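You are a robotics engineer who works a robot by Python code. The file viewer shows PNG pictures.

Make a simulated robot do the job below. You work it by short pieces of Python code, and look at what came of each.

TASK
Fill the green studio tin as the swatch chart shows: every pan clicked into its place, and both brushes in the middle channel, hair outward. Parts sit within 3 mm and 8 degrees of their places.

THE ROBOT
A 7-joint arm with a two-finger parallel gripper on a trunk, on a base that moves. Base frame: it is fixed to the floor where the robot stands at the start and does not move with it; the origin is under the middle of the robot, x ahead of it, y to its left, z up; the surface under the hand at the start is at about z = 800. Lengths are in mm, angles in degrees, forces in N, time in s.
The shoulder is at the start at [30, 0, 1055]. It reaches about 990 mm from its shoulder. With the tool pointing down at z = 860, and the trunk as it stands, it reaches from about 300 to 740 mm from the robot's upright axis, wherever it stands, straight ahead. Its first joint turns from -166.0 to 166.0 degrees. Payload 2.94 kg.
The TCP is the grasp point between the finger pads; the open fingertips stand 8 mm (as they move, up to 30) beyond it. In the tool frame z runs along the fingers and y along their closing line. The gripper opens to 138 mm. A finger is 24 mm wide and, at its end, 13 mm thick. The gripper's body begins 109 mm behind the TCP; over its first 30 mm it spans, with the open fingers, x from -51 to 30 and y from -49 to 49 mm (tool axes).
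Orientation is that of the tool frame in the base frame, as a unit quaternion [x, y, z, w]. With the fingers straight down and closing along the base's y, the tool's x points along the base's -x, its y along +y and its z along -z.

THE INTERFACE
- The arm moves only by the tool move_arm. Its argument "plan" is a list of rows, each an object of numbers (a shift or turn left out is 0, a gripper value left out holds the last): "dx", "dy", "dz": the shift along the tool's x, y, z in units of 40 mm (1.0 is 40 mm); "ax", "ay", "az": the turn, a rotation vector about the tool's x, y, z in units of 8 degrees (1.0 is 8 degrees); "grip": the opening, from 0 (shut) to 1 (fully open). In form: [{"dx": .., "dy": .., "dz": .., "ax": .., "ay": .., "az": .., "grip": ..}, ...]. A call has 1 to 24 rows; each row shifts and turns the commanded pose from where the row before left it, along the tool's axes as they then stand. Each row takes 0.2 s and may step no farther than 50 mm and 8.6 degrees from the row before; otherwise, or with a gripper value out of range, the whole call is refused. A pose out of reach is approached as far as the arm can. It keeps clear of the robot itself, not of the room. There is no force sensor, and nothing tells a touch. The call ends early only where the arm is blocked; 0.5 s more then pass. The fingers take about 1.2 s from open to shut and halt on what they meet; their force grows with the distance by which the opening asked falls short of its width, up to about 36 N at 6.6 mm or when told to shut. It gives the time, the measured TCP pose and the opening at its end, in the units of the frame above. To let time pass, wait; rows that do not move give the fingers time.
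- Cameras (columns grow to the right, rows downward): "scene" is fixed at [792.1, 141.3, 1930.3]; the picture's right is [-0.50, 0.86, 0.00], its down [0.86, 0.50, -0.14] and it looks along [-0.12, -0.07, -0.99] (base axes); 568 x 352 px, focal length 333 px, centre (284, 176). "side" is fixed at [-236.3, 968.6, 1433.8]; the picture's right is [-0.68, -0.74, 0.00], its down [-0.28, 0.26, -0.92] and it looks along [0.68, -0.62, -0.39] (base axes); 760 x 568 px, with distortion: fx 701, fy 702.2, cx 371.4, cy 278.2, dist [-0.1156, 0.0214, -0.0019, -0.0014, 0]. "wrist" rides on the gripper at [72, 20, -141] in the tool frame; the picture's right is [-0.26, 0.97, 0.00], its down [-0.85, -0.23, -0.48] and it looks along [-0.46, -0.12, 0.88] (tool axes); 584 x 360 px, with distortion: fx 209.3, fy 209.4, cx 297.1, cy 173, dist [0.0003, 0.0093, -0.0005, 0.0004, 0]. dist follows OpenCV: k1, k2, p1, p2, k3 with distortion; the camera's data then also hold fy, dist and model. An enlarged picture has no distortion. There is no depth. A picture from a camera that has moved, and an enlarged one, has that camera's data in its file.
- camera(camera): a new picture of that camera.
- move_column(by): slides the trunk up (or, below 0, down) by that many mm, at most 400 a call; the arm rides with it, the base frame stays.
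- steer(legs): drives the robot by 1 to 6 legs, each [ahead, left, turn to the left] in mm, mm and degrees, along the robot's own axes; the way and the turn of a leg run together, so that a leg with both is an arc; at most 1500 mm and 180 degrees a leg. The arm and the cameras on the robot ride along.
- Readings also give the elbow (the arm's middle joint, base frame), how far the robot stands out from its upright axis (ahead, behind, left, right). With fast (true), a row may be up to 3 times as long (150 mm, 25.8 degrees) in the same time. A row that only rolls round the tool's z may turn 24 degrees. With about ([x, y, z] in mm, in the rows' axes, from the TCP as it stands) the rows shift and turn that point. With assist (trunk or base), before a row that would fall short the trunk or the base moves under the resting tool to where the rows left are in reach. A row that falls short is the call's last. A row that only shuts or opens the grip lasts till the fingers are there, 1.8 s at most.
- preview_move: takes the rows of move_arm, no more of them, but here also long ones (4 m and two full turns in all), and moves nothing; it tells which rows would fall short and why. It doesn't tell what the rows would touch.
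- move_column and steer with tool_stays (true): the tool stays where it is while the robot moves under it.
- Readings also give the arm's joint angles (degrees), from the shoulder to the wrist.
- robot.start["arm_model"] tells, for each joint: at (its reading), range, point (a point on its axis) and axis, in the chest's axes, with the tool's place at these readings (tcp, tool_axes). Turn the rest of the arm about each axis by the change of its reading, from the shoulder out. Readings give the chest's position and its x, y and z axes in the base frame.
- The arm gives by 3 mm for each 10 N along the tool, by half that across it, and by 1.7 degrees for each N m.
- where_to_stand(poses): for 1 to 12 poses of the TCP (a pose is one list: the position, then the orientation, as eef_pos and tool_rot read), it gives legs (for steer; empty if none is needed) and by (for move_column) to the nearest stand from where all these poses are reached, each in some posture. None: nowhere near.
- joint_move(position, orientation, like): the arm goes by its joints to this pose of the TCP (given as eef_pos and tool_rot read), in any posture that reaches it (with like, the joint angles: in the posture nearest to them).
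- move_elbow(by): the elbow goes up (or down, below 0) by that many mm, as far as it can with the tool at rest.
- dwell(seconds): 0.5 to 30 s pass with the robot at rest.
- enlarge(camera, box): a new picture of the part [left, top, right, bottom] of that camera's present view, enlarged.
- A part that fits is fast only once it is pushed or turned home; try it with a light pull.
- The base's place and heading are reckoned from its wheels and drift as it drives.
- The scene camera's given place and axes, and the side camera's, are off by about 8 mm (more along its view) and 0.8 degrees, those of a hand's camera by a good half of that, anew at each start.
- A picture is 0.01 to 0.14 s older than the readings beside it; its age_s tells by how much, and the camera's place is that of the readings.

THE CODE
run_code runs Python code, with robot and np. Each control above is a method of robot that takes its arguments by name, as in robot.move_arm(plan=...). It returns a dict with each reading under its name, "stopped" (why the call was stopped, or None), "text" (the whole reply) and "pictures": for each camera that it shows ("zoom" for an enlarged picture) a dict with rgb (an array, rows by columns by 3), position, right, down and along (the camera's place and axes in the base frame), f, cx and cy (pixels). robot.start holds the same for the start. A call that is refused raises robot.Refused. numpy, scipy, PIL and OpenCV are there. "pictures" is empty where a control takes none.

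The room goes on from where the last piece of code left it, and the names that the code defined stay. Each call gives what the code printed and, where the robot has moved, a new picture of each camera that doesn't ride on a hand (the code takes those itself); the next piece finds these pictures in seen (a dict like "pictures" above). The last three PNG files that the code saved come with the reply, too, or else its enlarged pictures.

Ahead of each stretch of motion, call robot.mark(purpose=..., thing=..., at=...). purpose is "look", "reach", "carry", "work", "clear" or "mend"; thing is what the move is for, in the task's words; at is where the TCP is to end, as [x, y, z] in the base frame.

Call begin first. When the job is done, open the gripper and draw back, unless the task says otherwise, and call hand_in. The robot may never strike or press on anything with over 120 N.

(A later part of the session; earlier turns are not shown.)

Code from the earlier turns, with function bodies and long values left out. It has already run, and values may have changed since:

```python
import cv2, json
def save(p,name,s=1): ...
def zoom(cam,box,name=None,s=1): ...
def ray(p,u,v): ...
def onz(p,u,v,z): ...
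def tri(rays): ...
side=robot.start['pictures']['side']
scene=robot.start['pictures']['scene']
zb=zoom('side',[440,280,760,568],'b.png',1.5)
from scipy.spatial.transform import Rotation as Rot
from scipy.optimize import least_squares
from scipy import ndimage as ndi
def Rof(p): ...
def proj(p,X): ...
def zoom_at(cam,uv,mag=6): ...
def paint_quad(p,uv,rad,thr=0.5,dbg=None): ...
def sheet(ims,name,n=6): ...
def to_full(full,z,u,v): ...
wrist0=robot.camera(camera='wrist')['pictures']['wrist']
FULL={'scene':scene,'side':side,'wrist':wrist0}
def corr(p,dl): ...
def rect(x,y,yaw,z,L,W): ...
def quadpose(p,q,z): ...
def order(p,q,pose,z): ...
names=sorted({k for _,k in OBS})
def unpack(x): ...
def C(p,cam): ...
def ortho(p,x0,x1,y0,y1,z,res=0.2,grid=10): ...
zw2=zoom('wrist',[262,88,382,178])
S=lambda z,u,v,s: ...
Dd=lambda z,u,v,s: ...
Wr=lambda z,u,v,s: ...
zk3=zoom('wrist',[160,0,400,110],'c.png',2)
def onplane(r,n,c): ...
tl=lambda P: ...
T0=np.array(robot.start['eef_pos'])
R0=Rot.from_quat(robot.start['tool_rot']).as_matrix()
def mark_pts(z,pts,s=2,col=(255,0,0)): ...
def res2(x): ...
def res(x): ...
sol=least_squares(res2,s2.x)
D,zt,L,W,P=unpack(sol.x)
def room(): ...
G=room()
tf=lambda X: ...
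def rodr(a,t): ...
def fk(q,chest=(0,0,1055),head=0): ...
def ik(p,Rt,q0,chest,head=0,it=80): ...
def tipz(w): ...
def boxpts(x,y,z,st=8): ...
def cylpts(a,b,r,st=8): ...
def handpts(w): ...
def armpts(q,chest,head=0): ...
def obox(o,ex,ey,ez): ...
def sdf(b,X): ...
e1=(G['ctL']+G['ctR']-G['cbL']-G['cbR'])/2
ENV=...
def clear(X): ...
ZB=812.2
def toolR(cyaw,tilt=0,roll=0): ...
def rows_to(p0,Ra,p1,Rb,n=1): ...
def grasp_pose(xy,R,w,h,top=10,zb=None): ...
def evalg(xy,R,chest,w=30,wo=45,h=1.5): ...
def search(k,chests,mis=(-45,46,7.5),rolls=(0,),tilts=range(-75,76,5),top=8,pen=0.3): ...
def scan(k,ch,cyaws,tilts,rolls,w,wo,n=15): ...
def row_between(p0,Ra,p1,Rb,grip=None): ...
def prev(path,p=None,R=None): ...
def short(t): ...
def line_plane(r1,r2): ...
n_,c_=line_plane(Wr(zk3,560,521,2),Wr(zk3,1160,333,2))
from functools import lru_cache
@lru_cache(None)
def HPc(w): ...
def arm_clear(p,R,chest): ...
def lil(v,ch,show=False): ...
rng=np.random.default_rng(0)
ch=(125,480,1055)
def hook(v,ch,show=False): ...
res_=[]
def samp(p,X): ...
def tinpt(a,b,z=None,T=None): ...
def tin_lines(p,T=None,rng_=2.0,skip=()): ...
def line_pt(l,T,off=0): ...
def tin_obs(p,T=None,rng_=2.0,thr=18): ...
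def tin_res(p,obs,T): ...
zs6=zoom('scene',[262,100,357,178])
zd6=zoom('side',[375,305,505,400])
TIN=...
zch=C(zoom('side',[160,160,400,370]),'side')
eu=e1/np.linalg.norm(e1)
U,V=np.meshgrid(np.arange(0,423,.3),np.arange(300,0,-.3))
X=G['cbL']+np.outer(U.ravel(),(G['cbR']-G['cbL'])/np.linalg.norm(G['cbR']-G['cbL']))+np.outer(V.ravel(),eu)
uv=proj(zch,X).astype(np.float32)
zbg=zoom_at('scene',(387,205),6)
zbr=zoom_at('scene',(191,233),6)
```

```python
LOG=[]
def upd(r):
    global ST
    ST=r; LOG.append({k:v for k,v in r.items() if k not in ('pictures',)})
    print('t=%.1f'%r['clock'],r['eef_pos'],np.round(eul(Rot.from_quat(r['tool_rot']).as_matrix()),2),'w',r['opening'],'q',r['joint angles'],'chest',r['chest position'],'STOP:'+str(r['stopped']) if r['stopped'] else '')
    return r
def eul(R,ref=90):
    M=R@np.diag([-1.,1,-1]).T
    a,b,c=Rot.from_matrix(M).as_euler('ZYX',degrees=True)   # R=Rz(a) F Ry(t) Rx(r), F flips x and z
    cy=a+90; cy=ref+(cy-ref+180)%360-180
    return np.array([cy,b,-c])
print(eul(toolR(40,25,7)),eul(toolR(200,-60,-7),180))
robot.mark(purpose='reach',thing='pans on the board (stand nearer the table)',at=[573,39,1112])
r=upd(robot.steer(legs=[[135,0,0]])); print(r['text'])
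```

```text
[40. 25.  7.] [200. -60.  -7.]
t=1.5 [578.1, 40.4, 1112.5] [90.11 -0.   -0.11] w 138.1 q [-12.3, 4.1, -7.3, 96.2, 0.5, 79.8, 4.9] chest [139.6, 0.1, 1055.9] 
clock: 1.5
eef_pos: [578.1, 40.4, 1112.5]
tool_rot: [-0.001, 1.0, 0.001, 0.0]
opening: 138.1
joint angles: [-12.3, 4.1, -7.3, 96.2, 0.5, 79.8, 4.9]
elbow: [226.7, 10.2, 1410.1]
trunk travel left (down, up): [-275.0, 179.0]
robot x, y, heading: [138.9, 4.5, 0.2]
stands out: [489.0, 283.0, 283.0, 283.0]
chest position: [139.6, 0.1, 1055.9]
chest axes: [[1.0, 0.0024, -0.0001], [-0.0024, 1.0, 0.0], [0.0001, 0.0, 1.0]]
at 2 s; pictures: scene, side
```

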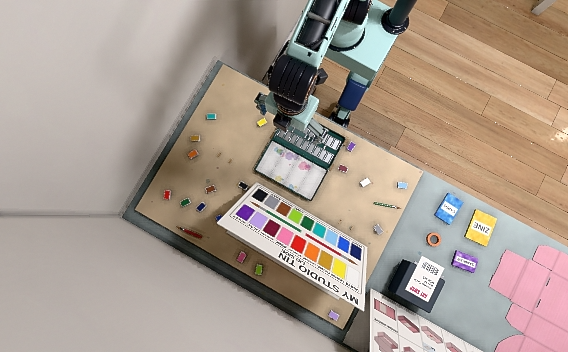

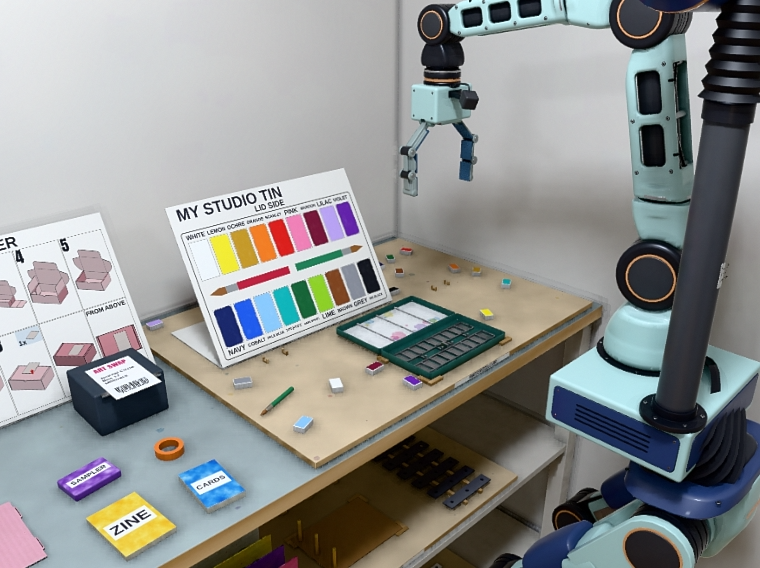

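```python
Rg0=R0@Rot.from_rotvec(np.radians(sol.x[-3:])).as_matrix()
pw0=C(wrist0,'wrist'); RCT=Rg0.T@Rof(pw0); PCT=Rg0.T@(pw0['position']-T0)
print('camera in tool',PCT)
PAN={k:np.array(P[k],float) for k in names}     # pans lying free: x,y,yaw
PAN['white']=np.array([550.0,317.8,-28.0]); SEAT={}
ZT=float(zt); PL,PW=float(L),float(W)
def tool_of(p): Rt=Rof(p)@RCT.T; return np.array(p['position'])-Rt@PCT,Rt
def cam_at(p,pt,Rt):
    q=dict(p); q['position']=pt+Rt@PCT; q['right'],q['down'],q['along']=(Rt@RCT).T; return q
OFF=(np.zeros(3),np.eye(3))     # world = OFF o reading
def reading():
    p=robot.camera(camera='wrist')['pictures']['wrist']; pt,Rt=tool_of(C(p,'wrist')); return p,pt,Rt
def visible(p,X,pt,Rt,w):
    uv=proj(p,X); c=(X-p['position'])@Rof(p)
    if (c[:,2]<30).any() or (uv[:,0]<4).any() or (uv[:,0]>580).any() or (uv[:,1]<4).any() or (uv[:,1]>356).any(): return False
    for x in X:
        Ls=p['position']+np.outer(np.linspace(0.03,0.99,150),x-p['position']); T=(Ls-pt)@Rt; e=tipz(w)
        if ((np.abs(T[:,0])<34)&(np.abs(T[:,1])<52)&(T[:,2]<-103)&(T[:,2]>-260)).any(): return False
        if ((np.abs(T[:,0])<16)&(np.abs(T[:,1])>np.interp(T[:,2],[-110,e-77],[10,w/2-2]))&(np.abs(T[:,1])<w/2+26)&(T[:,2]<e+2)&(T[:,2]>-110)).any(): return False
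        if sdf(ENV['chart'],Ls).min()<2: return False
    return True
def wzoom(full,X,pt,Rt,mag=6):
    return cam_at(zoom_at('wrist',proj(full,X)[0],mag),pt,Rt)
def find_pan(full,pose,z,pt,Rt,dbg=None,tol=6):
    X=np.r_[pose[:2],z]; M=rect(*pose,z,PL,PW)
    ext=np.abs(proj(full,M)-proj(full,X)).max(); mag=min(6,150/ext)
    zz=wzoom(full,X,pt,Rt,mag); uv=proj(zz,X)[0]; rad=int(np.abs(proj(zz,M)-uv).max()*1.5+12)
    try: q=paint_quad(zz,uv,rad,dbg=dbg)
    except Exception as ex: q=None
    if q is None: return None
    qp=quadpose(zz,q,z)
    if abs(qp[3]-PL)>1.6 or abs(qp[4]-PW)>1.6 or np.hypot(qp[0]-pose[0],qp[1]-pose[1])>tol: return None
    return zz,order(zz,q,pose,z)
def locate(use_tin=True,skip=(),maxd=620,dbg=None,update=True,rng_=2.5,tol=6,quiet=False):
    global OFF,CUR
    full,pr,Rr=reading(); pt,Rt=OFF[0]+OFF[1]@pr,OFF[1]@Rr; full=cam_at(full,pt,Rt); w=ST['opening']; obs=[]
    for k,(pose,z) in list({k:(v,ZT) for k,v in PAN.items()}.items())+list(SEAT.items()):
        if k in skip or k=='white' or np.linalg.norm(np.r_[pose[:2],z]-full['position'])>maxd: continue
        if not visible(full,rect(*pose,z,32,21),pt,Rt,w): continue
        f=find_pan(full,pose,z,pt,Rt,dbg,tol)
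        if f: obs.append((k,rect(*pose,z,PL,PW))+f)
    def pose_of(x): return pt+x[:3],Rot.from_rotvec(np.radians(x[3:])).as_matrix()@Rt
    tob=[]
    def f(x):
        a,b=pose_of(x); r=[x[:3]/3,x[3:]/0.25]
        for k,M,zz,q in obs:
            e=proj(cam_at(zz,a,b),M)-q; m=e.mean(0); sc=zz['f']/np.linalg.norm(M[0]-zz['position']); r+=[m/(0.12*sc+.15),(e-m).ravel()/(0.25*sc+.5)]
        for zz,o in tob: r.append(tin_res(cam_at(zz,a,b),o,TIN)/0.2)
        return np.concatenate(r)
    x=least_squares(f,np.zeros(6),loss='soft_l1').x
    if use_tin:
        a,b=pose_of(x); fl=cam_at(full,a,b); X=tinpt([-45,-45,45,45],[-102,102,-102,102]); c=(X-fl['position'])@Rof(fl)
        if (c[:,2]>30).all():
            uv=np.clip(proj(fl,X),0,[584,360]); l,t=uv.min(0); r_,b_=uv.max(0)
            if r_-l>30 and b_-t>20:
                zz=cam_at(zoom('wrist',[l,t,r_,b_]),a,b); o=tin_obs(zz,rng_=rng_)
                keep=[]
                for l_,uv_ in o:
                    A,B=line_pt(l_,TIN); Xs=tinpt([A-9,A,A+9],[B,B,B]) if l_[0]=='d' else tinpt([A,A,A],[B-5,B,B+5])
                    filled=[(l_[1],j) in FILLED for j in ((l_[2]-1,l_[2]) if l_[0]=='d' else (l_[2],))]
                    if not any(filled) and visible(fl,Xs,a,b,w): keep.append((l_,uv_))
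                if len(keep)>=6: tob=[(zz,keep)]
    sl=least_squares(f,x,loss='soft_l1'); x=sl.x; a,b=pose_of(x)
    sd_=np.sqrt(np.diag(np.linalg.inv(sl.jac.T@sl.jac)))
    if update: Ro=b@Rr.T; OFF=(a-Ro@pr,Ro); CUR=(a,b)
    if not quiet: print('located',a,eul(b,eul(Rt)[0]),'shift',x,'sd',sd_,'vs reading',a-pr,[o[0] for o in obs],'tin',[len(o) for _,o in tob],'rms %.2f'%np.sqrt(np.mean(sl.fun[6:]**2)) if len(sl.fun)>6 else '')
    return cam_at(full,a,b),obs,tob
FILLED=set()
dbg=[]; full,obs,tob=locate(dbg=dbg,tol=12,rng_=3); full,obs,tob=locate(); save(full,'a.png',2); sheet(dbg,'b.png')
for k,M,zz,q in obs: print(k,np.array(quadpose(cam_at(zz,*CUR),q,ZT))-np.r_[PAN[k],PL,PW])
```

```text
camera in tool [  79.3    27.47 -149.47]
located [ 577.31   39.75 1111.96] [90.08  0.07 -0.1 ] shift [-0.71 -1.91 -0.44  0.04  0.09 -0.05] sd [0.25 0.15 0.14 0.02 0.05 0.01] vs reading [-0.71 -1.91 -0.44] ['black', 'brown', 'grey', 'lemon', 'maroon', 'navy', 'turq'] tin [54] rms 0.45
located [ 577.36   39.76 1111.97] [90.08  0.08 -0.1 ] shift [ 0.05  0.01  0.   -0.    0.01 -0.  ] sd [0.25 0.15 0.14 0.02 0.05 0.01] vs reading [-0.66 -1.9  -0.44] ['black', 'brown', 'grey', 'lemon', 'maroon', 'navy', 'turq'] tin [55] rms 0.46
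black [-0.05 -0.07  0.08 -0.43 -0.74]
brown [-0.03 -0.08 -0.13 -0.5  -0.33]
grey [-0.11 -0.01 -0.29  0.53  0.42]
lemon [-0.17 -0.04 -0.09 -0.19 -0.14]
maroon [-0.   -0.1   0.03  0.21  0.04]
navy [ 0.04  0.01 -0.2  -0.89 -0.56]
turq [ 0.06  0.02 -0.04 -0.42 -0.19]
at 2 s; pictures: a.png, b.png
```

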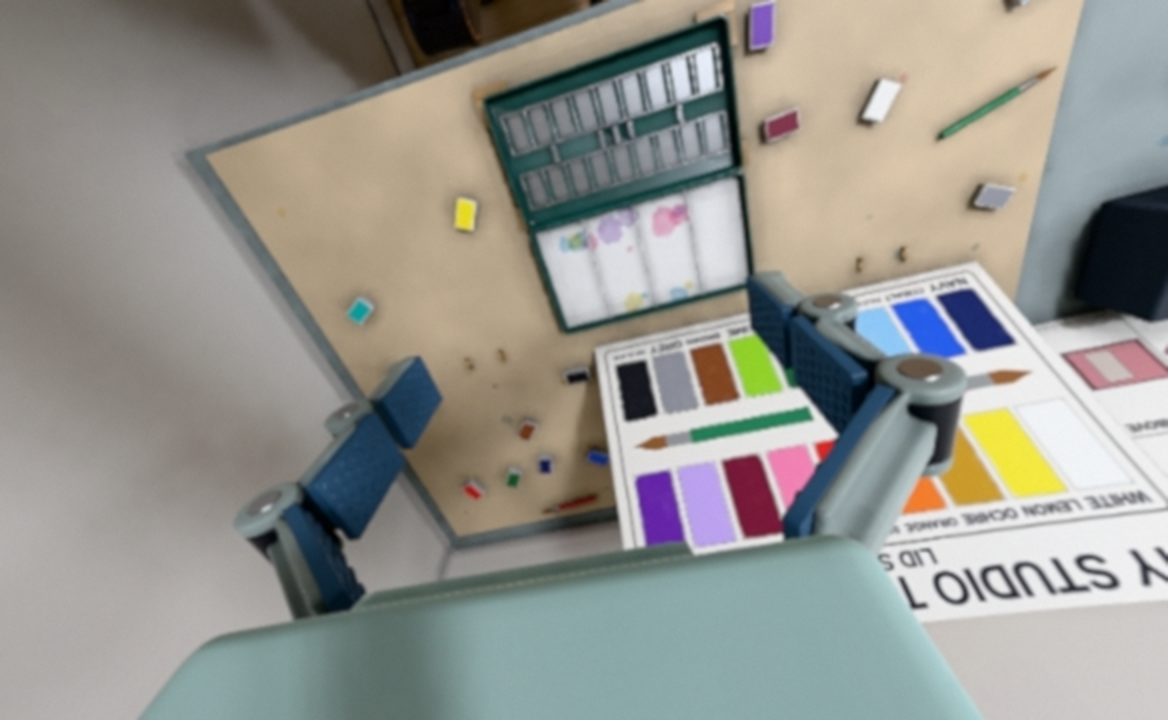

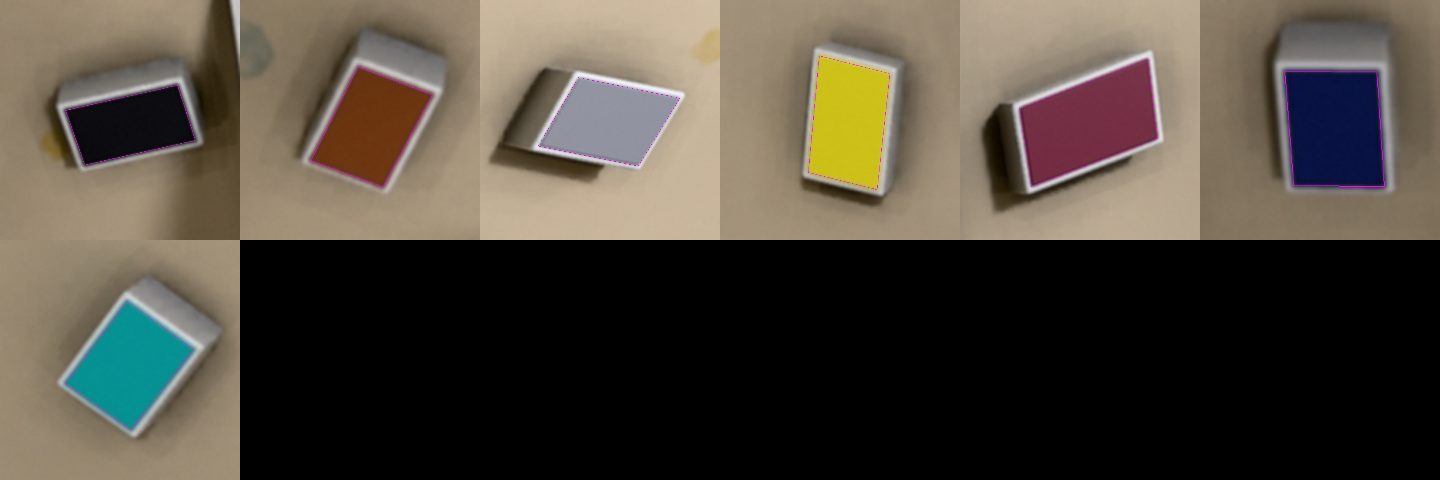

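```python
GW=138.0; CY=90.0
def cur_vec():
    return np.r_[CUR[0],eul(CUR[1],CY),GW]
def vec(p,c,t=0,r=0,w=None): return np.r_[p,c,t,r,np.nan if w is None else w].astype(float)
def dense(keys,blend=0.45):
    K=[np.array(k,float) for k in keys]
    for i in range(1,len(K)):
        if np.isnan(K[i][6]): K[i][6]=K[i-1][6]
    pts=[K[0]]
    for i in range(1,len(K)-1):
        a=K[i]+(K[i-1]-K[i])*(blend if i>1 else min(0.6,blend*1.4)); b=K[i]+(K[i+1]-K[i])*(blend if i<len(K)-2 else min(0.6,blend*1.4))
        pts+=list(np.linspace(pts[-1],a,20)[1:])
        pts+=[(1-u)**2*a+2*u*(1-u)*K[i]+u*u*b for u in np.linspace(0,1,30)[1:]]
    pts+=list(np.linspace(pts[-1],K[-1],30)[1:]); return np.array(pts)
def plan(keys,v=44,a=8.0,blend=0.45,start=None,ease=True,nmin=1):
    Pn=dense([cur_vec() if start is None else start]+list(keys),blend)
    Rs=Rot.from_matrix([toolR(*k[3:6]) for k in Pn])
    ds=np.maximum(np.linalg.norm(np.diff(Pn[:,:3],axis=0),axis=1)/v,np.degrees((Rs[1:]*Rs[:-1].inv()).magnitude())/a)+1e-7
    s_=np.r_[0,np.cumsum(ds)]; tot=s_[-1]
    n=max(nmin,int(np.ceil(tot)))
    while True:
        wgt=np.ones(n)
        if ease and n>=3: wgt[0]=0.55; wgt[-1]=0.4
        if ease and n>=6: wgt[-2]=0.8
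        if tot/wgt.sum()<=1: break
        n+=1
    u=np.cumsum(wgt)/wgt.sum()*tot
    return np.array([[np.interp(x,s_,Pn[:,j]) for j in range(7)] for x in u])
def check(W,start=None,show=True):
    q=np.array(ST['joint angles'],float); ch=OFF[0]+OFF[1]@np.array(ST['chest position']); hd=np.degrees(np.arctan2(ST['chest axes'][0][1],ST['chest axes'][0][0]))
    W=np.vstack([cur_vec() if start is None else start,W]); W=np.vstack([np.linspace(a,b,3)[1:] for a,b in zip(W[:-1],W[1:])])
    best={}; worst=0; low=1e9; dmax=0; dmin=1e9
    for k in W:
        R=toolR(*k[3:6]); q,e=ik(k[:3],R,q,ch,hd); worst=max(worst,e); H=HPc(int(round(k[6])))@R.T+k[:3]
        d=np.linalg.norm(k[:3]-272*R[:,2]-ch-rodr([0,0,1],np.radians(hd))@[30,0,0]); dmax=max(dmax,d); dmin=min(dmin,d)
        for n_,c in clear(np.vstack([H,armpts(q,ch,hd)])).items(): best[n_]=min(best.get(n_,1e9),c)
        low=min(low,H[:,2].min())
    if show: print('check rows',len(W)//2,{k:v for k,v in best.items() if v<60},'low %.1f ik %.1f d %.0f..%.0f'%(low,worst,dmin,dmax),'q',np.round(q))
    return min(v for k,v in best.items() if k!='cbase')
def rows_of(W,grip=True):
    p,R=CUR; rows=[]; gw=GW
    for k in W:
        R1=toolR(*k[3:6]); r=row_between(p,R,k[:3],R1,k[6]/138.0 if abs(k[6]-gw)>1e-6 else None); gw=k[6]
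        rows.append(r); p,R=k[:3],R1
    return rows
def run(W,minclear=3,chk=True,**kw):
    global GW,CY,CUR,TGT
    if chk:
        c=check(W); assert c>=minclear,c
    rows=rows_of(W); n=int(np.ceil(len(rows)/24)); m=int(np.ceil(len(rows)/n))
    for i in range(0,len(rows),m):
        r=upd(robot.move_arm(plan=rows[i:i+m],**kw))
        if r['stopped']: break
    GW=float(W[-1][6]); CY=float(W[-1][3]); TGT=W[-1].copy()
    _,pr,Rr=reading(); CUR=(OFF[0]+OFF[1]@pr,OFF[1]@Rr)
    print('  miss',cur_vec()[:6]-W[-1][:6])
    return r
k='lemon'; c=PAN[k][2]+90
robot.mark(purpose='reach',thing='lemon pan',at=[546,-85,848])
W_=plan([vec([*PAN[k][:2],960],c,w=36),vec([*PAN[k][:2],868],c)])
run(W_); full,obs,tob=locate()
save(full,'a.png',2)
def finger_pic(e,w,name='b.png'):
    pt,Rt=CUR; tp=np.array([pt+Rt@[x,y,e] for y in (-w/2,w/2) for x in (-12,12)])
    z=wzoom(cam_at(reading()[0],pt,Rt),tp.mean(0),pt,Rt,5); zs_=C(zoom_at('side',proj(C(side,'side'),tp.mean(0)+[0,0,15])[0],8),'side')
    save(mark_pts(z,tp),name); save(mark_pts(zs_,tp),'c.png'); return z,zs_
zA,zB=finger_pic(29,ST['opening'])
```

```text
check rows 8 {} low 839.0 ik 0.0 d 395..518 q [ -1.  18. -15. 124.   7.  39.  10.]
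t=3.6 [547.1, -83.8, 870.3] [61.4   0.08  0.14] w 36.2 q [-0.6, 17.4, -15.0, 123.6, 6.6, 39.9, 9.9] chest [140.1, 0.1, 1055.9] 
  miss [ 1.31  1.29  2.2   0.17  0.12 -0.03]
located [546.45 -80.7  869.05] [61.47  0.1  -0.1 ] shift [-0.75  2.84 -1.27  0.06 -0.04  0.13] sd [0.32 0.38 0.69 0.24 0.25 0.13] vs reading [-1.97  1.14 -1.74] [] tin [15] rms 0.44
at 4 s; pictures: scene, side, a.png, b.png, c.png
```

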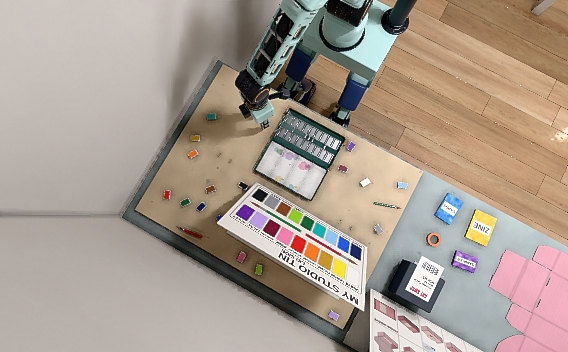

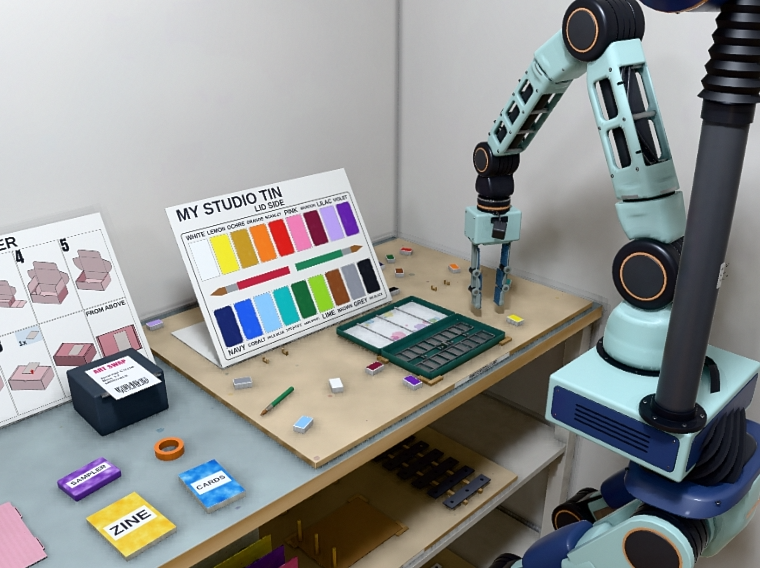

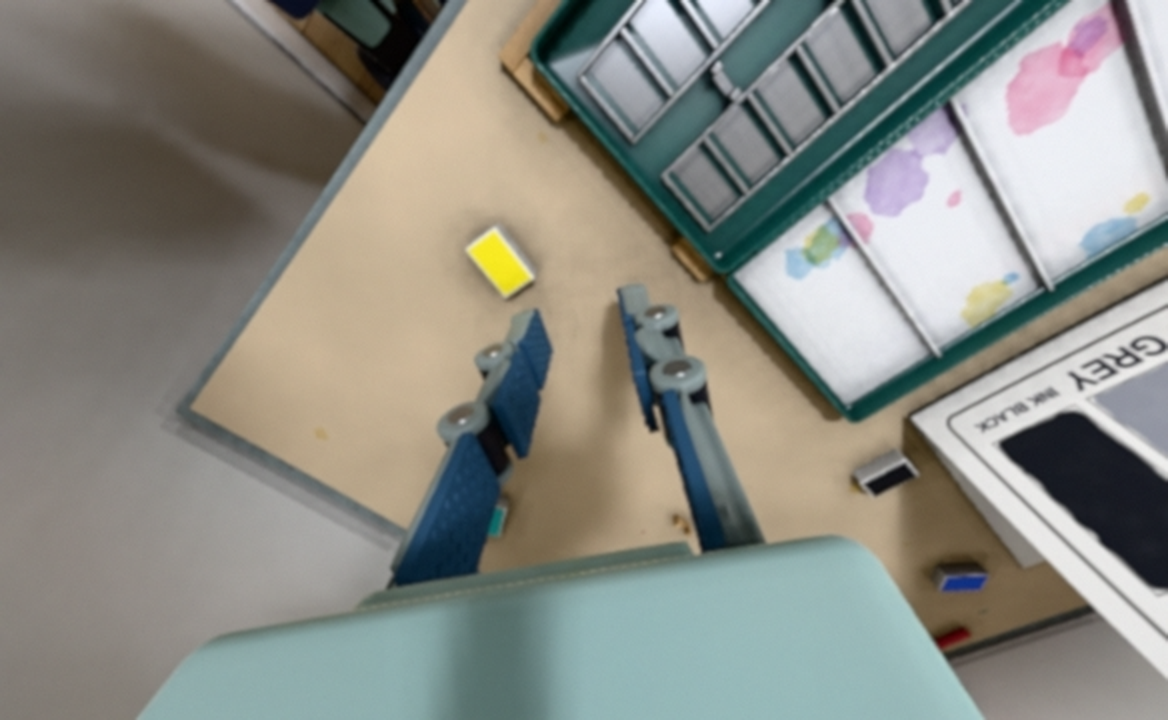

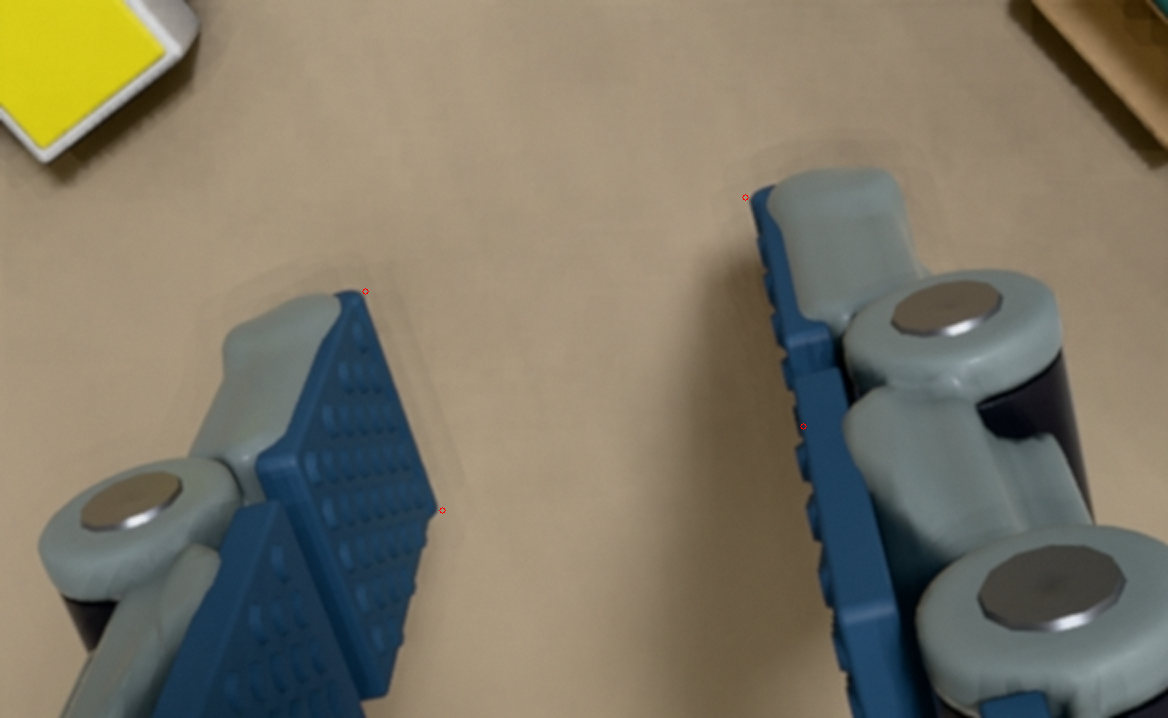

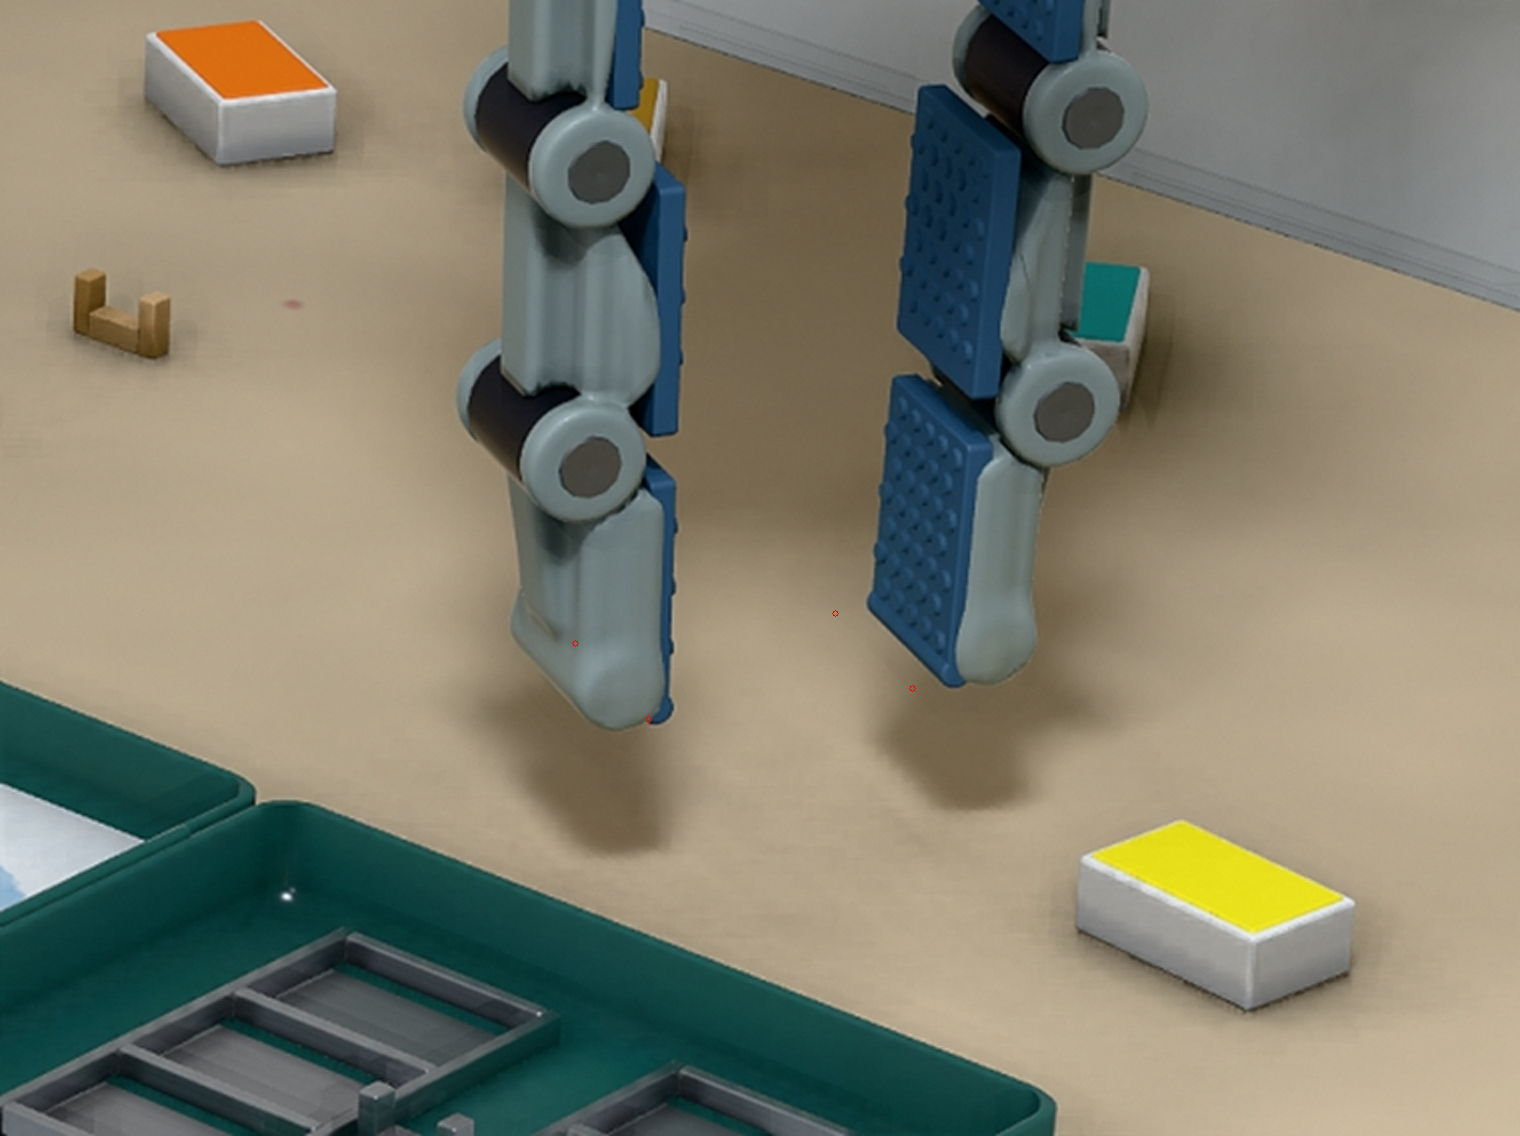

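```python
def fixed_pan(cam,pose,z,dbg=None,tol=8,rad=None):
    X=np.r_[pose[:2],z]; zz=C(zoom_at(cam,proj(C(FULL[cam],cam),X)[0]),cam); uv=proj(zz,X)[0]
    try: q=paint_quad(zz,uv,rad or {'scene':45,'side':75}[cam],dbg=dbg)
    except Exception: q=None
    if q is None: return None
    qp=quadpose(zz,q,z)
    if abs(qp[3]-PL)>2.5 or abs(qp[4]-PW)>2.5: return None
    return np.array(qp),zz,q
def survey(ks=None):
    for k in (ks or PAN):
        if k=='white': continue
        o=[]
        for cam in ('scene','side'):
            f=fixed_pan(cam,PAN[k],ZT); o.append(None if f is None else np.round(f[0][:3]-PAN[k],1))
        print(k,*o,end=' | ')
    print()
survey()
X=onz(zB,1218/2,877/2,ZT); f=fixed_pan('side',X,ZT); print('lemon by side',f[0],'was',PAN['lemon'])
PAN['lemon']=f[0][:3]
dbg=[]; full,obs,tob=locate(dbg=dbg,tol=8,use_tin=False)
def tin_overlay(z,s=2):
    im=cv2.resize(z['rgb'],None,fx=s,fy=s,interpolation=cv2.INTER_CUBIC)
    pts=[tinpt(r*TIN['row']+sd_*TIN['hl'],(j-4.5)*TIN['pitch']) for r in (1,-1) for sd_ in (1,-1) for j in range(10)]
    for u,v in proj(z,np.array(pts)):
        if abs(u)<3000 and abs(v)<3000: cv2.circle(im,(int(round((u+.5)*s-.5)),int(round((v+.5)*s-.5))),2,(255,0,0),-1)
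    return im
zz=cam_at(zoom('wrist',[280,0,480,125]),*CUR); save(tin_overlay(zz),'a.png'); sheet(dbg,'b.png')
for k,M,z_,q in obs: print(k,np.array(quadpose(cam_at(z_,*CUR),q,ZT))-np.r_[PAN[k],PL,PW])
for uv in ((589,467),(1064,411),(599,171),(1092,117)):
    print(CUR[1].T@(onplane(ray(zB,(uv[0]+.5)/2-.5,(uv[1]+.5)/2-.5),CUR[1][:,0],CUR[1][:,0]@CUR[0]+13.5)-CUR[0]))
for uv in ((130,501),(946,308),(1051,588)):
    print('w',CUR[1].T@(onplane(ray(cam_at(zA,*CUR),(uv[0]+.5)/2-.5,(uv[1]+.5)/2-.5),CUR[1][:,0],CUR[1][:,0]@CUR[0]+13.5)-CUR[0]))
```

```text
black [ 0. -0.  0.] None | brown [ 0.  -0.   0.3] [ 0.  -0.1 -0.4] | cobalt None None | dgreen [-0.  0. -0.] [-0.1  0.1  0. ] | grey [-0.   0.  -0.2] [-0.1  0.  -0.2] | lemon None None | lilac [   0.     0.  -179.8] [ 0.  -0.  -0.2] | lime [0. 0. 0.] None | maroon [0.1 0.1 0.1] [-0. -0.  0.] | navy [-0.2  0.   0.1] None | ochre [-0.1  0.   0.1] None | orange [0. 0. 0.] [ 0.1 -0.1 -0.1] | pblue [ 0.1 -0.1 -0.3] [ 0.  -0.   0.1] | pink [-0.  0. -0.] None | scarlet [0.1 0.1 0.2] [-0.1 -0.   0.1] | turq [-0.   0.1  0.1] None | violet [-0.   0.1  0. ] [-0.1  0.2  0.2] | 
lemon by side [ 488.41 -104.8    -7.32   27.28   16.24] was [545.87 -84.82 -28.83]
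located [548.75 -85.84 867.73] [61.43  0.02 -0.11] shift [ 2.22 -5.1  -1.46 -0.01 -0.04 -0.05] sd [0.26 0.78 1.72 0.25 0.25 0.24] vs reading [ 0.24 -3.96 -3.2 ] ['lemon'] tin [] rms 0.29
lemon [0.   0.01 0.43 0.12 0.09]
[13.5  30.38 -7.08]
[ 13.5  -34.43  -7.46]
[ 13.5   31.42 -47.46]
[ 13.5  -35.14 -47.74]
w [ 13.5  -32.15  -7.38]
w [13.5  32.37 -7.38]
w [ 13.5   33.48 -47.55]
at 4 s; pictures: a.png, b.png
```

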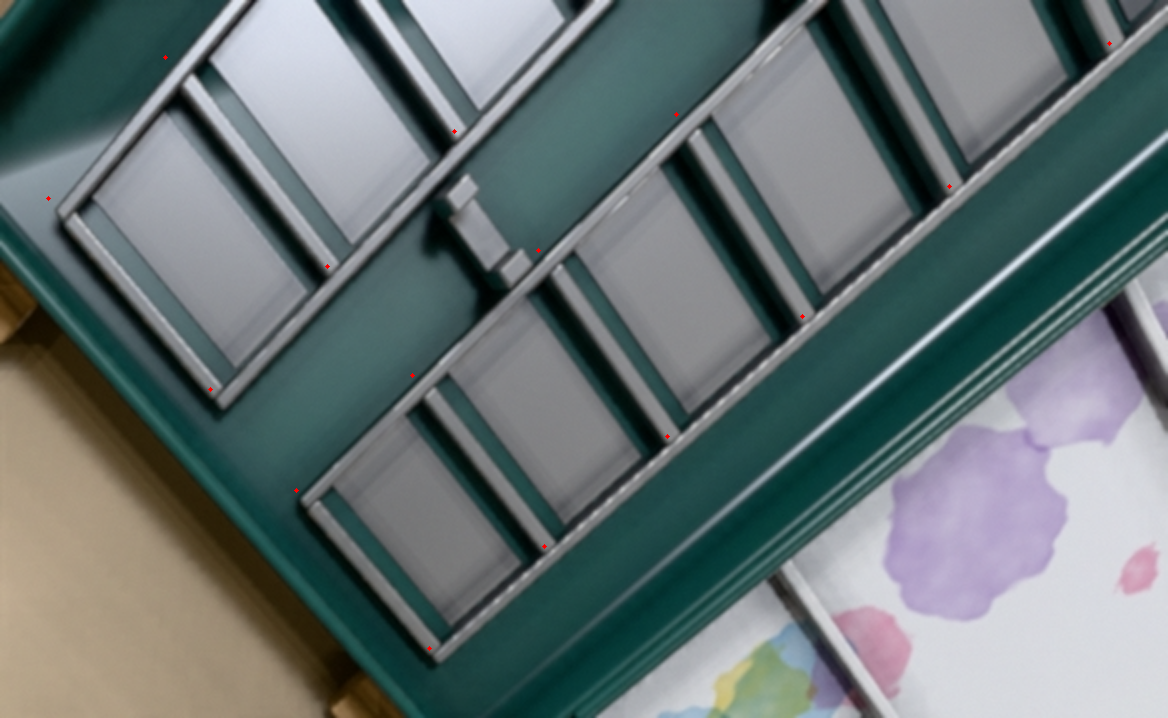

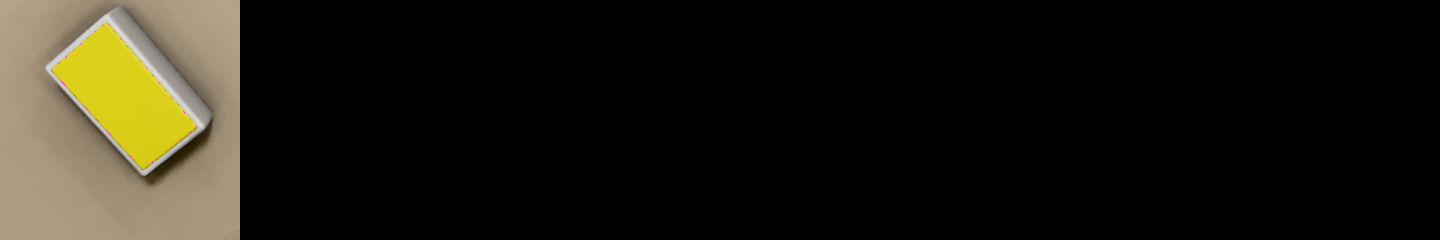

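```python
def tin_obs2(p,ok_fn,rng_=5.0,loc=0.7,thr=14,T=None):
    T=T or TIN; o=np.arange(-rng_-2.5,rng_+2.51,0.1); oo=o[18:-18]
    kl=np.r_[-np.ones(8)/8,np.zeros(2),np.ones(17)/17,np.zeros(10)]; kr=kl[::-1]
    items=[]
    for row in (1,-1):
        for j in range(10): items.append((('d',row,j,0),)+tuple(np.meshgrid(row*T['row']+np.linspace(-9,9,19),(j-4.5)*T['pitch']+o,indexing='ij')))
        for j in range(9):
            for sd_ in (1,-1):
                B,A=np.meshgrid((j-4)*T['pitch']+np.linspace(-5,5,11),row*T['row']+sd_*T['hl']+o,indexing='ij'); items.append((('r',row,j,sd_),A,B))
    Rs={}
    for l,A,B in items:
        if not ok_fn(l): continue
        v,ok=samp(p,tinpt(A,B,T=T).reshape(-1,3))
        if not ok.all(): continue
        pr=np.median(v[:,0].reshape(A.shape),0); a,b=np.convolve(pr,kl,'valid'),np.convolve(pr,kr,'valid')
        Rs[l]=((a+b)/2,np.minimum(a,b))
    out=[]
    for kind in 'dr':
        ls=[l for l in Rs if l[0]==kind]
        if len(ls)<2: continue
        tot=ndi.gaussian_filter1d(sum(np.clip(Rs[l][1],-10,60) for l in ls),2); c=oo[np.argmax(tot)]
        for l in ls:
            r=Rs[l][0]; sel=np.where(np.abs(oo-c)<=loc)[0]; i=sel[np.argmax(r[sel])]
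            if i in (sel[0],sel[-1]) or Rs[l][1][i]<thr: continue
            d=0.5*(r[i-1]-r[i+1])/(r[i-1]-2*r[i]+r[i+1]-1e-9)
            out.append((l,proj(p,tinpt(*line_pt(l,T,oo[i]+0.1*d),T=T))[0]))
    return out
def line_ok(fl,a,b,w,held=None):
    def f(l):
        A,B=line_pt(l,TIN); Xs=tinpt([A-9,A,A+9],[B,B,B]) if l[0]=='d' else tinpt([A,A,A],[B-5,B,B+5])
        if any((l[1],j) in FILLED for j in ((l[2]-1,l[2]) if l[0]=='d' else (l[2],))): return False
        if held is not None:
            for x in Xs:
                if sdf(held,fl['position']+np.outer(np.linspace(.7,1,60),x-fl['position'])).min()<2: return False
        return visible(fl,Xs,a,b,w)
    return f
def locate(use_tin=True,skip=(),maxd=620,dbg=None,update=True,tol=8,quiet=False,held=None,sp=3,sa=0.2):
    global OFF,CUR
    full,pr,Rr=reading(); pt,Rt=OFF[0]+OFF[1]@pr,OFF[1]@Rr; full=cam_at(full,pt,Rt); w=ST['opening']; obs=[]
    for k,(pose,z) in list({k:(v,ZT) for k,v in PAN.items()}.items())+list(SEAT.items()):
        if k in skip or k=='white' or np.linalg.norm(np.r_[pose[:2],z]-full['position'])>maxd: continue
        if not visible(full,rect(*pose,z,30,19),pt,Rt,w): continue
        if held is not None and min(sdf(held,full['position']+np.outer(np.linspace(.7,1,60),x-full['position'])).min() for x in rect(*pose,z,28,17))<0.5: continue
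        f=find_pan(full,pose,z,pt,Rt,dbg,tol)
        if f: obs.append((k,rect(*pose,z,PL,PW))+f)
    def pose_of(x): return pt+x[:3],Rot.from_rotvec(np.radians(x[3:])).as_matrix()@Rt
    tob=[]
    def f(x):
        a,b=pose_of(x); r=[x[:3]/sp,x[3:]/sa]
        for k,M,zz,q in obs:
            e=proj(cam_at(zz,a,b),M)-q; m=e.mean(0); sc=zz['f']/np.linalg.norm(M[0]-zz['position']); r+=[m/(0.12*sc+.15),(e-m).ravel()/(0.25*sc+.5)]
        for zz,o in tob: r.append(tin_res(cam_at(zz,a,b),o,TIN)/0.2)
        return np.concatenate(r)
    x=least_squares(f,np.zeros(6),loss='soft_l1').x
    if use_tin:
        a,b=pose_of(x); fl=cam_at(full,a,b); A,B=np.meshgrid([-45,-10,10,45],np.linspace(-102,102,12)); X=tinpt(A,B).reshape(-1,3); c=(X-fl['position'])@Rof(fl)
        X=X[c[:,2]>30]
        if len(X)>10:
            uv=np.clip(proj(fl,X),0,[584,330]); l,t=uv.min(0); r_,b_=uv.max(0)
            if r_-l>30 and b_-t>20:
                zz=zoom('wrist',[l,t,r_,b_])
                for rg,lc in ((4.5,1.0),(1.2,0.6)):
                    a,b=pose_of(x); keep=tin_obs2(cam_at(zz,a,b),line_ok(cam_at(full,a,b),a,b,w,held),rg,lc)
                    tob=[(zz,keep)] if len(keep)>=6 else []
                    x=least_squares(f,x,loss='soft_l1').x
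    sl=least_squares(f,x,loss='soft_l1'); x=sl.x; a,b=pose_of(x)
    sd_=np.sqrt(np.diag(np.linalg.inv(sl.jac.T@sl.jac)))
    if update: Ro=b@Rr.T; OFF=(a-Ro@pr,Ro); CUR=(a,b)
    if not quiet: print('located',a,eul(b,CY),'shift',x,'sd',sd_,'vs reading',a-pr,[o[0] for o in obs],'tin',[len(o) for _,o in tob],'rms %.2f'%np.sqrt(np.mean(sl.fun[6:]**2)) if len(sl.fun)>6 else '')
    return cam_at(full,a,b),obs,tob
for cam,box in (('scene',[262,100,357,178]),('side',[375,305,505,400])):
    z=C(zoom(cam,box),cam); o=tin_obs2(z,lambda l:True); r=tin_res(z,o,TIN); kk=np.array([l[0]=='d' for l,_ in o]); print(cam,len(o),np.median(r[kk]),np.median(r[~kk]))
full,obs,tob=locate(skip=['lemon'],dbg=dbg)
f=find_pan(full,PAN['lemon'],ZT,*CUR); print(quadpose(f[0],f[1],ZT))
zsd=fixed_pan('side',PAN['lemon'],ZT); print(tri([ray(f[0],*f[1].mean(0)),ray(zsd[1],*zsd[2].mean(0))]))
save(tin_overlay(cam_at(zz,*CUR)),'a.png')
for uv in ((589,467),(1064,411),(599,171),(1092,117)):
    print(CUR[1].T@(onplane(ray(zB,(uv[0]+.5)/2-.5,(uv[1]+.5)/2-.5),CUR[1][:,0],CUR[1][:,0]@CUR[0]+13.5)-CUR[0]))
```

```text
scene 38 -0.013864405114286882 0.02168329462564067
side 32 -0.5136003226798067 0.8101048993165563
located [546.48 -86.47 868.48] [61.38 -0.03 -0.09] shift [-2.28 -0.63  0.75 -0.04 -0.04 -0.04] sd [0.29 0.18 0.57 0.19 0.2  0.1 ] vs reading [-2.03 -4.59 -2.45] [] tin [16] rms 0.41
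(np.float64(486.1631091088602), np.float64(-105.68843046027271), np.float64(-6.921935302476584), np.float64(27.47879177598727), np.float64(16.424046817864003))
(array([ 486.66, -104.26,  823.25]), [1.1, 1.1])
[13.5  32.76 -7.14]
[ 13.5  -31.94  -7.53]
[ 13.5   33.8  -47.48]
[ 13.5  -32.64 -47.76]
at 4 s; pictures: a.png
```

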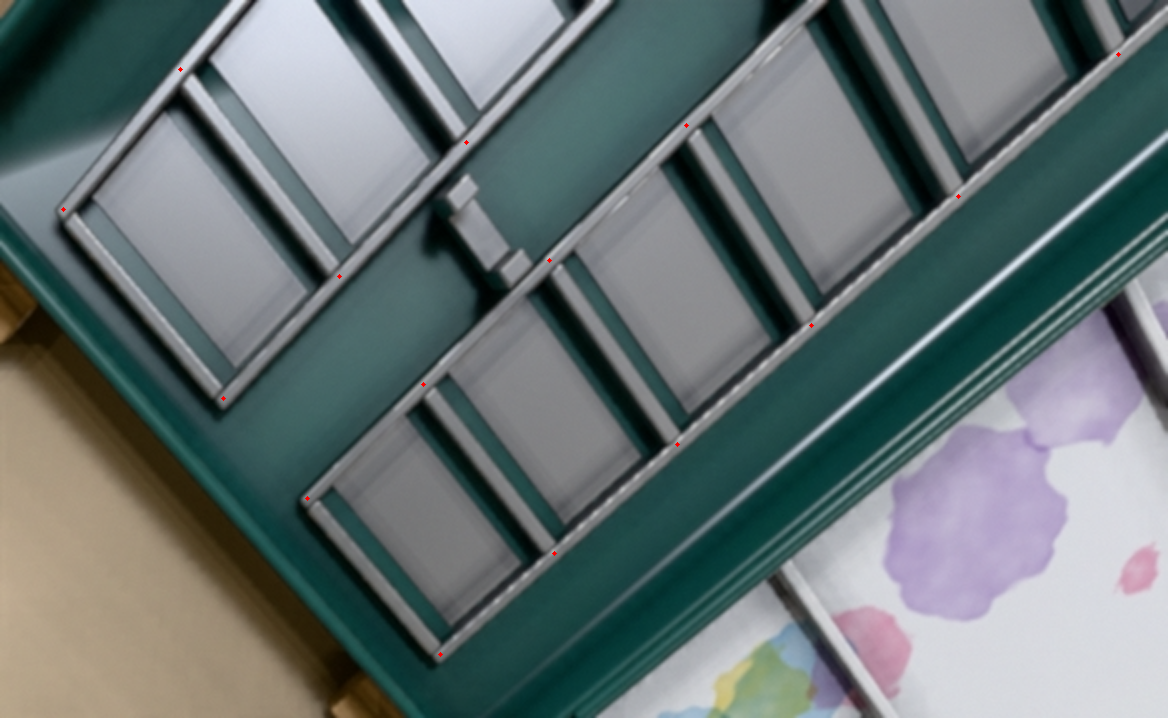

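```python
for k in ('black','cobalt','lemon'):
    f=find_pan(full,PAN[k],ZT,*CUR,tol=12); print(k,None if f is None else np.array(quadpose(f[0],f[1],ZT)),PAN[k])
f=fixed_pan('side',PAN['lemon'],ZT); print(f[0],f[1]['age_s'],f[1]['position'])
print(fixed_pan('side',PAN['orange'],ZT)[0],PAN['orange'])
zq=C(zoom_at('scene',proj(C(scene,'scene'),np.r_[PAN['lemon'][:2],ZT])[0]),'scene'); save(mark_pts(zq,rect(*PAN['lemon'],ZT,PL,PW)),'a.png')
zl=wzoom(full,np.r_[PAN['lemon'][:2],ZT],*CUR); save(mark_pts(zl,rect(*PAN['lemon'],ZT,PL,PW)),'b.png')
print(robot.camera(camera='wrist')['text'])
```

```text
black [764.13 -27.88 -89.94  27.43  16.26] [763.74 -27.99 -89.86]
cobalt [900.88 -35.8   52.43  27.92  16.79] [899.8 -36.   52.8]
lemon [ 486.16 -105.69   -6.92   27.48   16.42] [ 488.41 -104.8    -7.32]
[ 488.4  -104.8    -7.34   27.27   16.23] 0.085 [-236.5   971.34 1438.87]
[ 757.77 -230.12  -27.03   27.47   16.28] [ 757.66 -230.05  -27.  ]
taken
at 4 s; pictures: a.png, b.png
```

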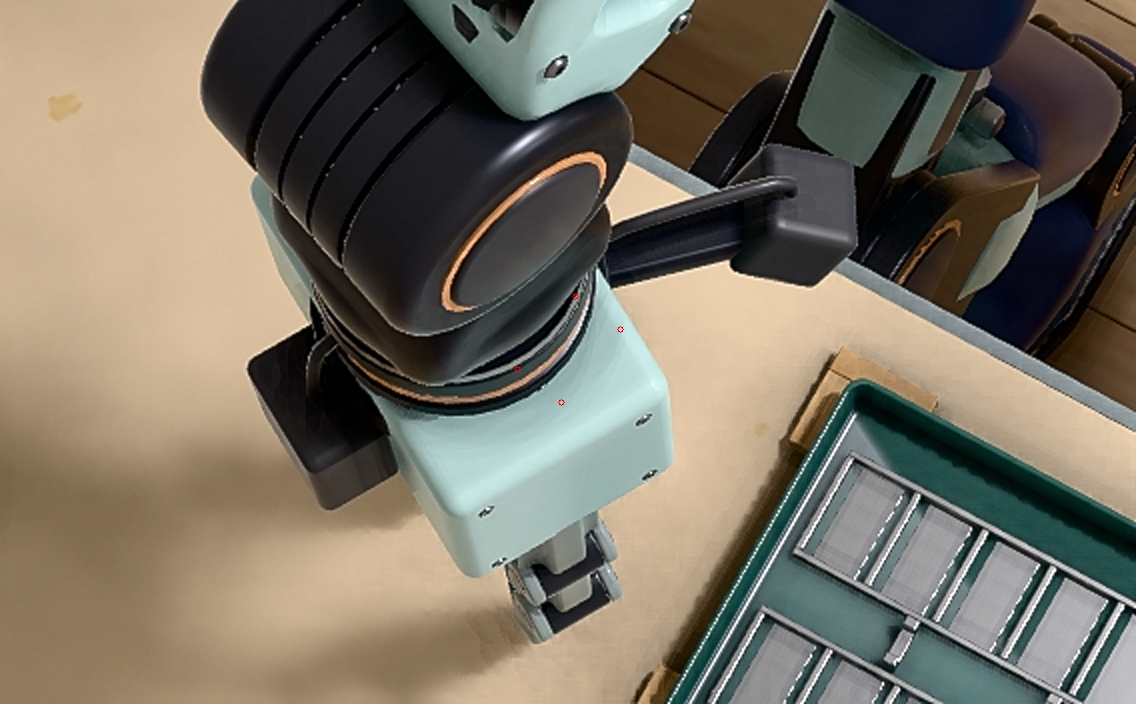

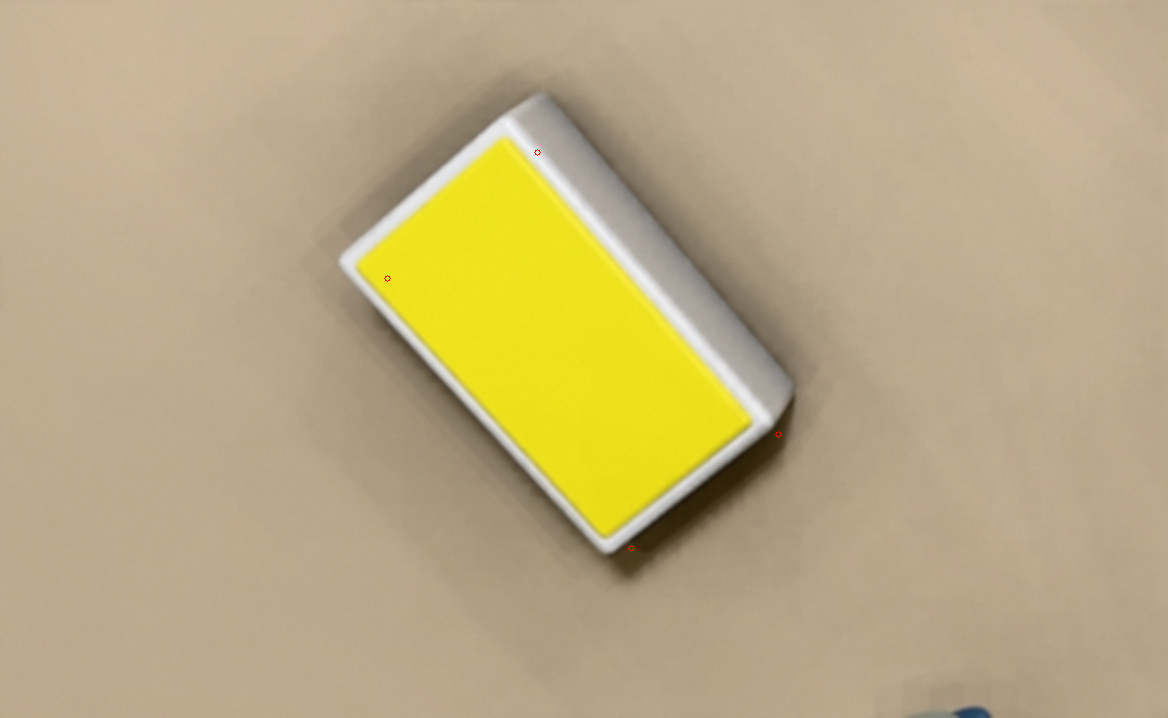

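```python
LK=dict(py=35.0,L=68.0)
def tipz(w):
    y=np.array(w)/2+15.4; return 29.45-LK['L']+np.sqrt(LK['L']**2-(y-LK['py'])**2)
print(tipz([0,19,30,36,60,100,138])); HPc.cache_clear()
def run(W,minclear=3,chk=True,**kw):
    global GW,CY,CUR,TGT,OFF
    if chk:
        c=check(W); assert c>=minclear,c
    rows=rows_of(W); n=int(np.ceil(len(rows)/24)); m=int(np.ceil(len(rows)/n))
    for i in range(0,len(rows),m):
        r=upd(robot.move_arm(plan=rows[i:i+m],**kw))
        if r['stopped']: break
    GW=float(W[-1][6]); CY=float(W[-1][3]); TGT=W[-1].copy()
    _,pr,Rr=reading(); CUR=(OFF[0]+OFF[1]@pr,OFF[1]@Rr); miss=cur_vec()[:6]-W[-1][:6]
    print('  reading-target',miss)
    if r['stopped'] or 'short' in r['text']: print(r['text']); raise RuntimeError('stopped')
    CUR=(W[-1][:3].copy(),toolR(*W[-1][3:6])); Ro=CUR[1]@Rr.T; OFF=(CUR[0]-Ro@pr,Ro)
    return r
def refind(k,full,tol=8):
    f=find_pan(full,PAN[k],ZT,*CUR,tol=tol)
    if f is None: print('NOT FOUND',k); return None
    qp=np.array(quadpose(f[0],f[1],ZT)); d=qp[:3]-PAN[k]; d[2]=(d[2]+90)%180-90; print(k,'seen',qp,'diff',d); return PAN[k]+d
PAN['lemon']=np.array([486.0,-105.7,-7.0]); k='lemon'
robot.mark(purpose='reach',thing='lemon pan',at=[486,-106,847])
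run(plan([vec([*PAN[k][:2],860],PAN[k][2]+90,w=32)]))
full,obs,tob=locate(skip=[k],sp=1.5); new=refind(k,full); print(fixed_pan('side',PAN[k],ZT) and fixed_pan('side',PAN[k],ZT)[0])
zA,zB=finger_pic(tipz(32),32)
```

```text
[26.56 28.7  29.29 29.43 28.65 22.28  8.18]
check rows 4 {} low 830.6 ik 0.0 d 343..392 q [  6.  12. -13. 134.   4.  35. -15.]
t=5.2 [487.4, -102.4, 858.0] [82.78 -0.13  0.22] w 32.7 q [6.4, 12.1, -12.6, 133.8, 4.1, 34.3, -14.7] chest [140.1, 0.1, 1055.9] 
  reading-target [-0.81 -2.13 -3.28 -0.27 -0.12  0.16]
located [ 486.59 -105.62  857.27] [82.71 -0.05  0.16] shift [ 0.59  0.08 -2.73 -0.16 -0.03 -0.29] sd [0.31 0.16 0.57 0.14 0.12 0.09] vs reading [-0.64 -2.36 -1.93] [] tin [34] rms 0.20
NOT FOUND lemon
[ 479.   -108.01    0.48   24.83   17.3 ]
at 5 s; pictures: scene, side, b.png, c.png
```

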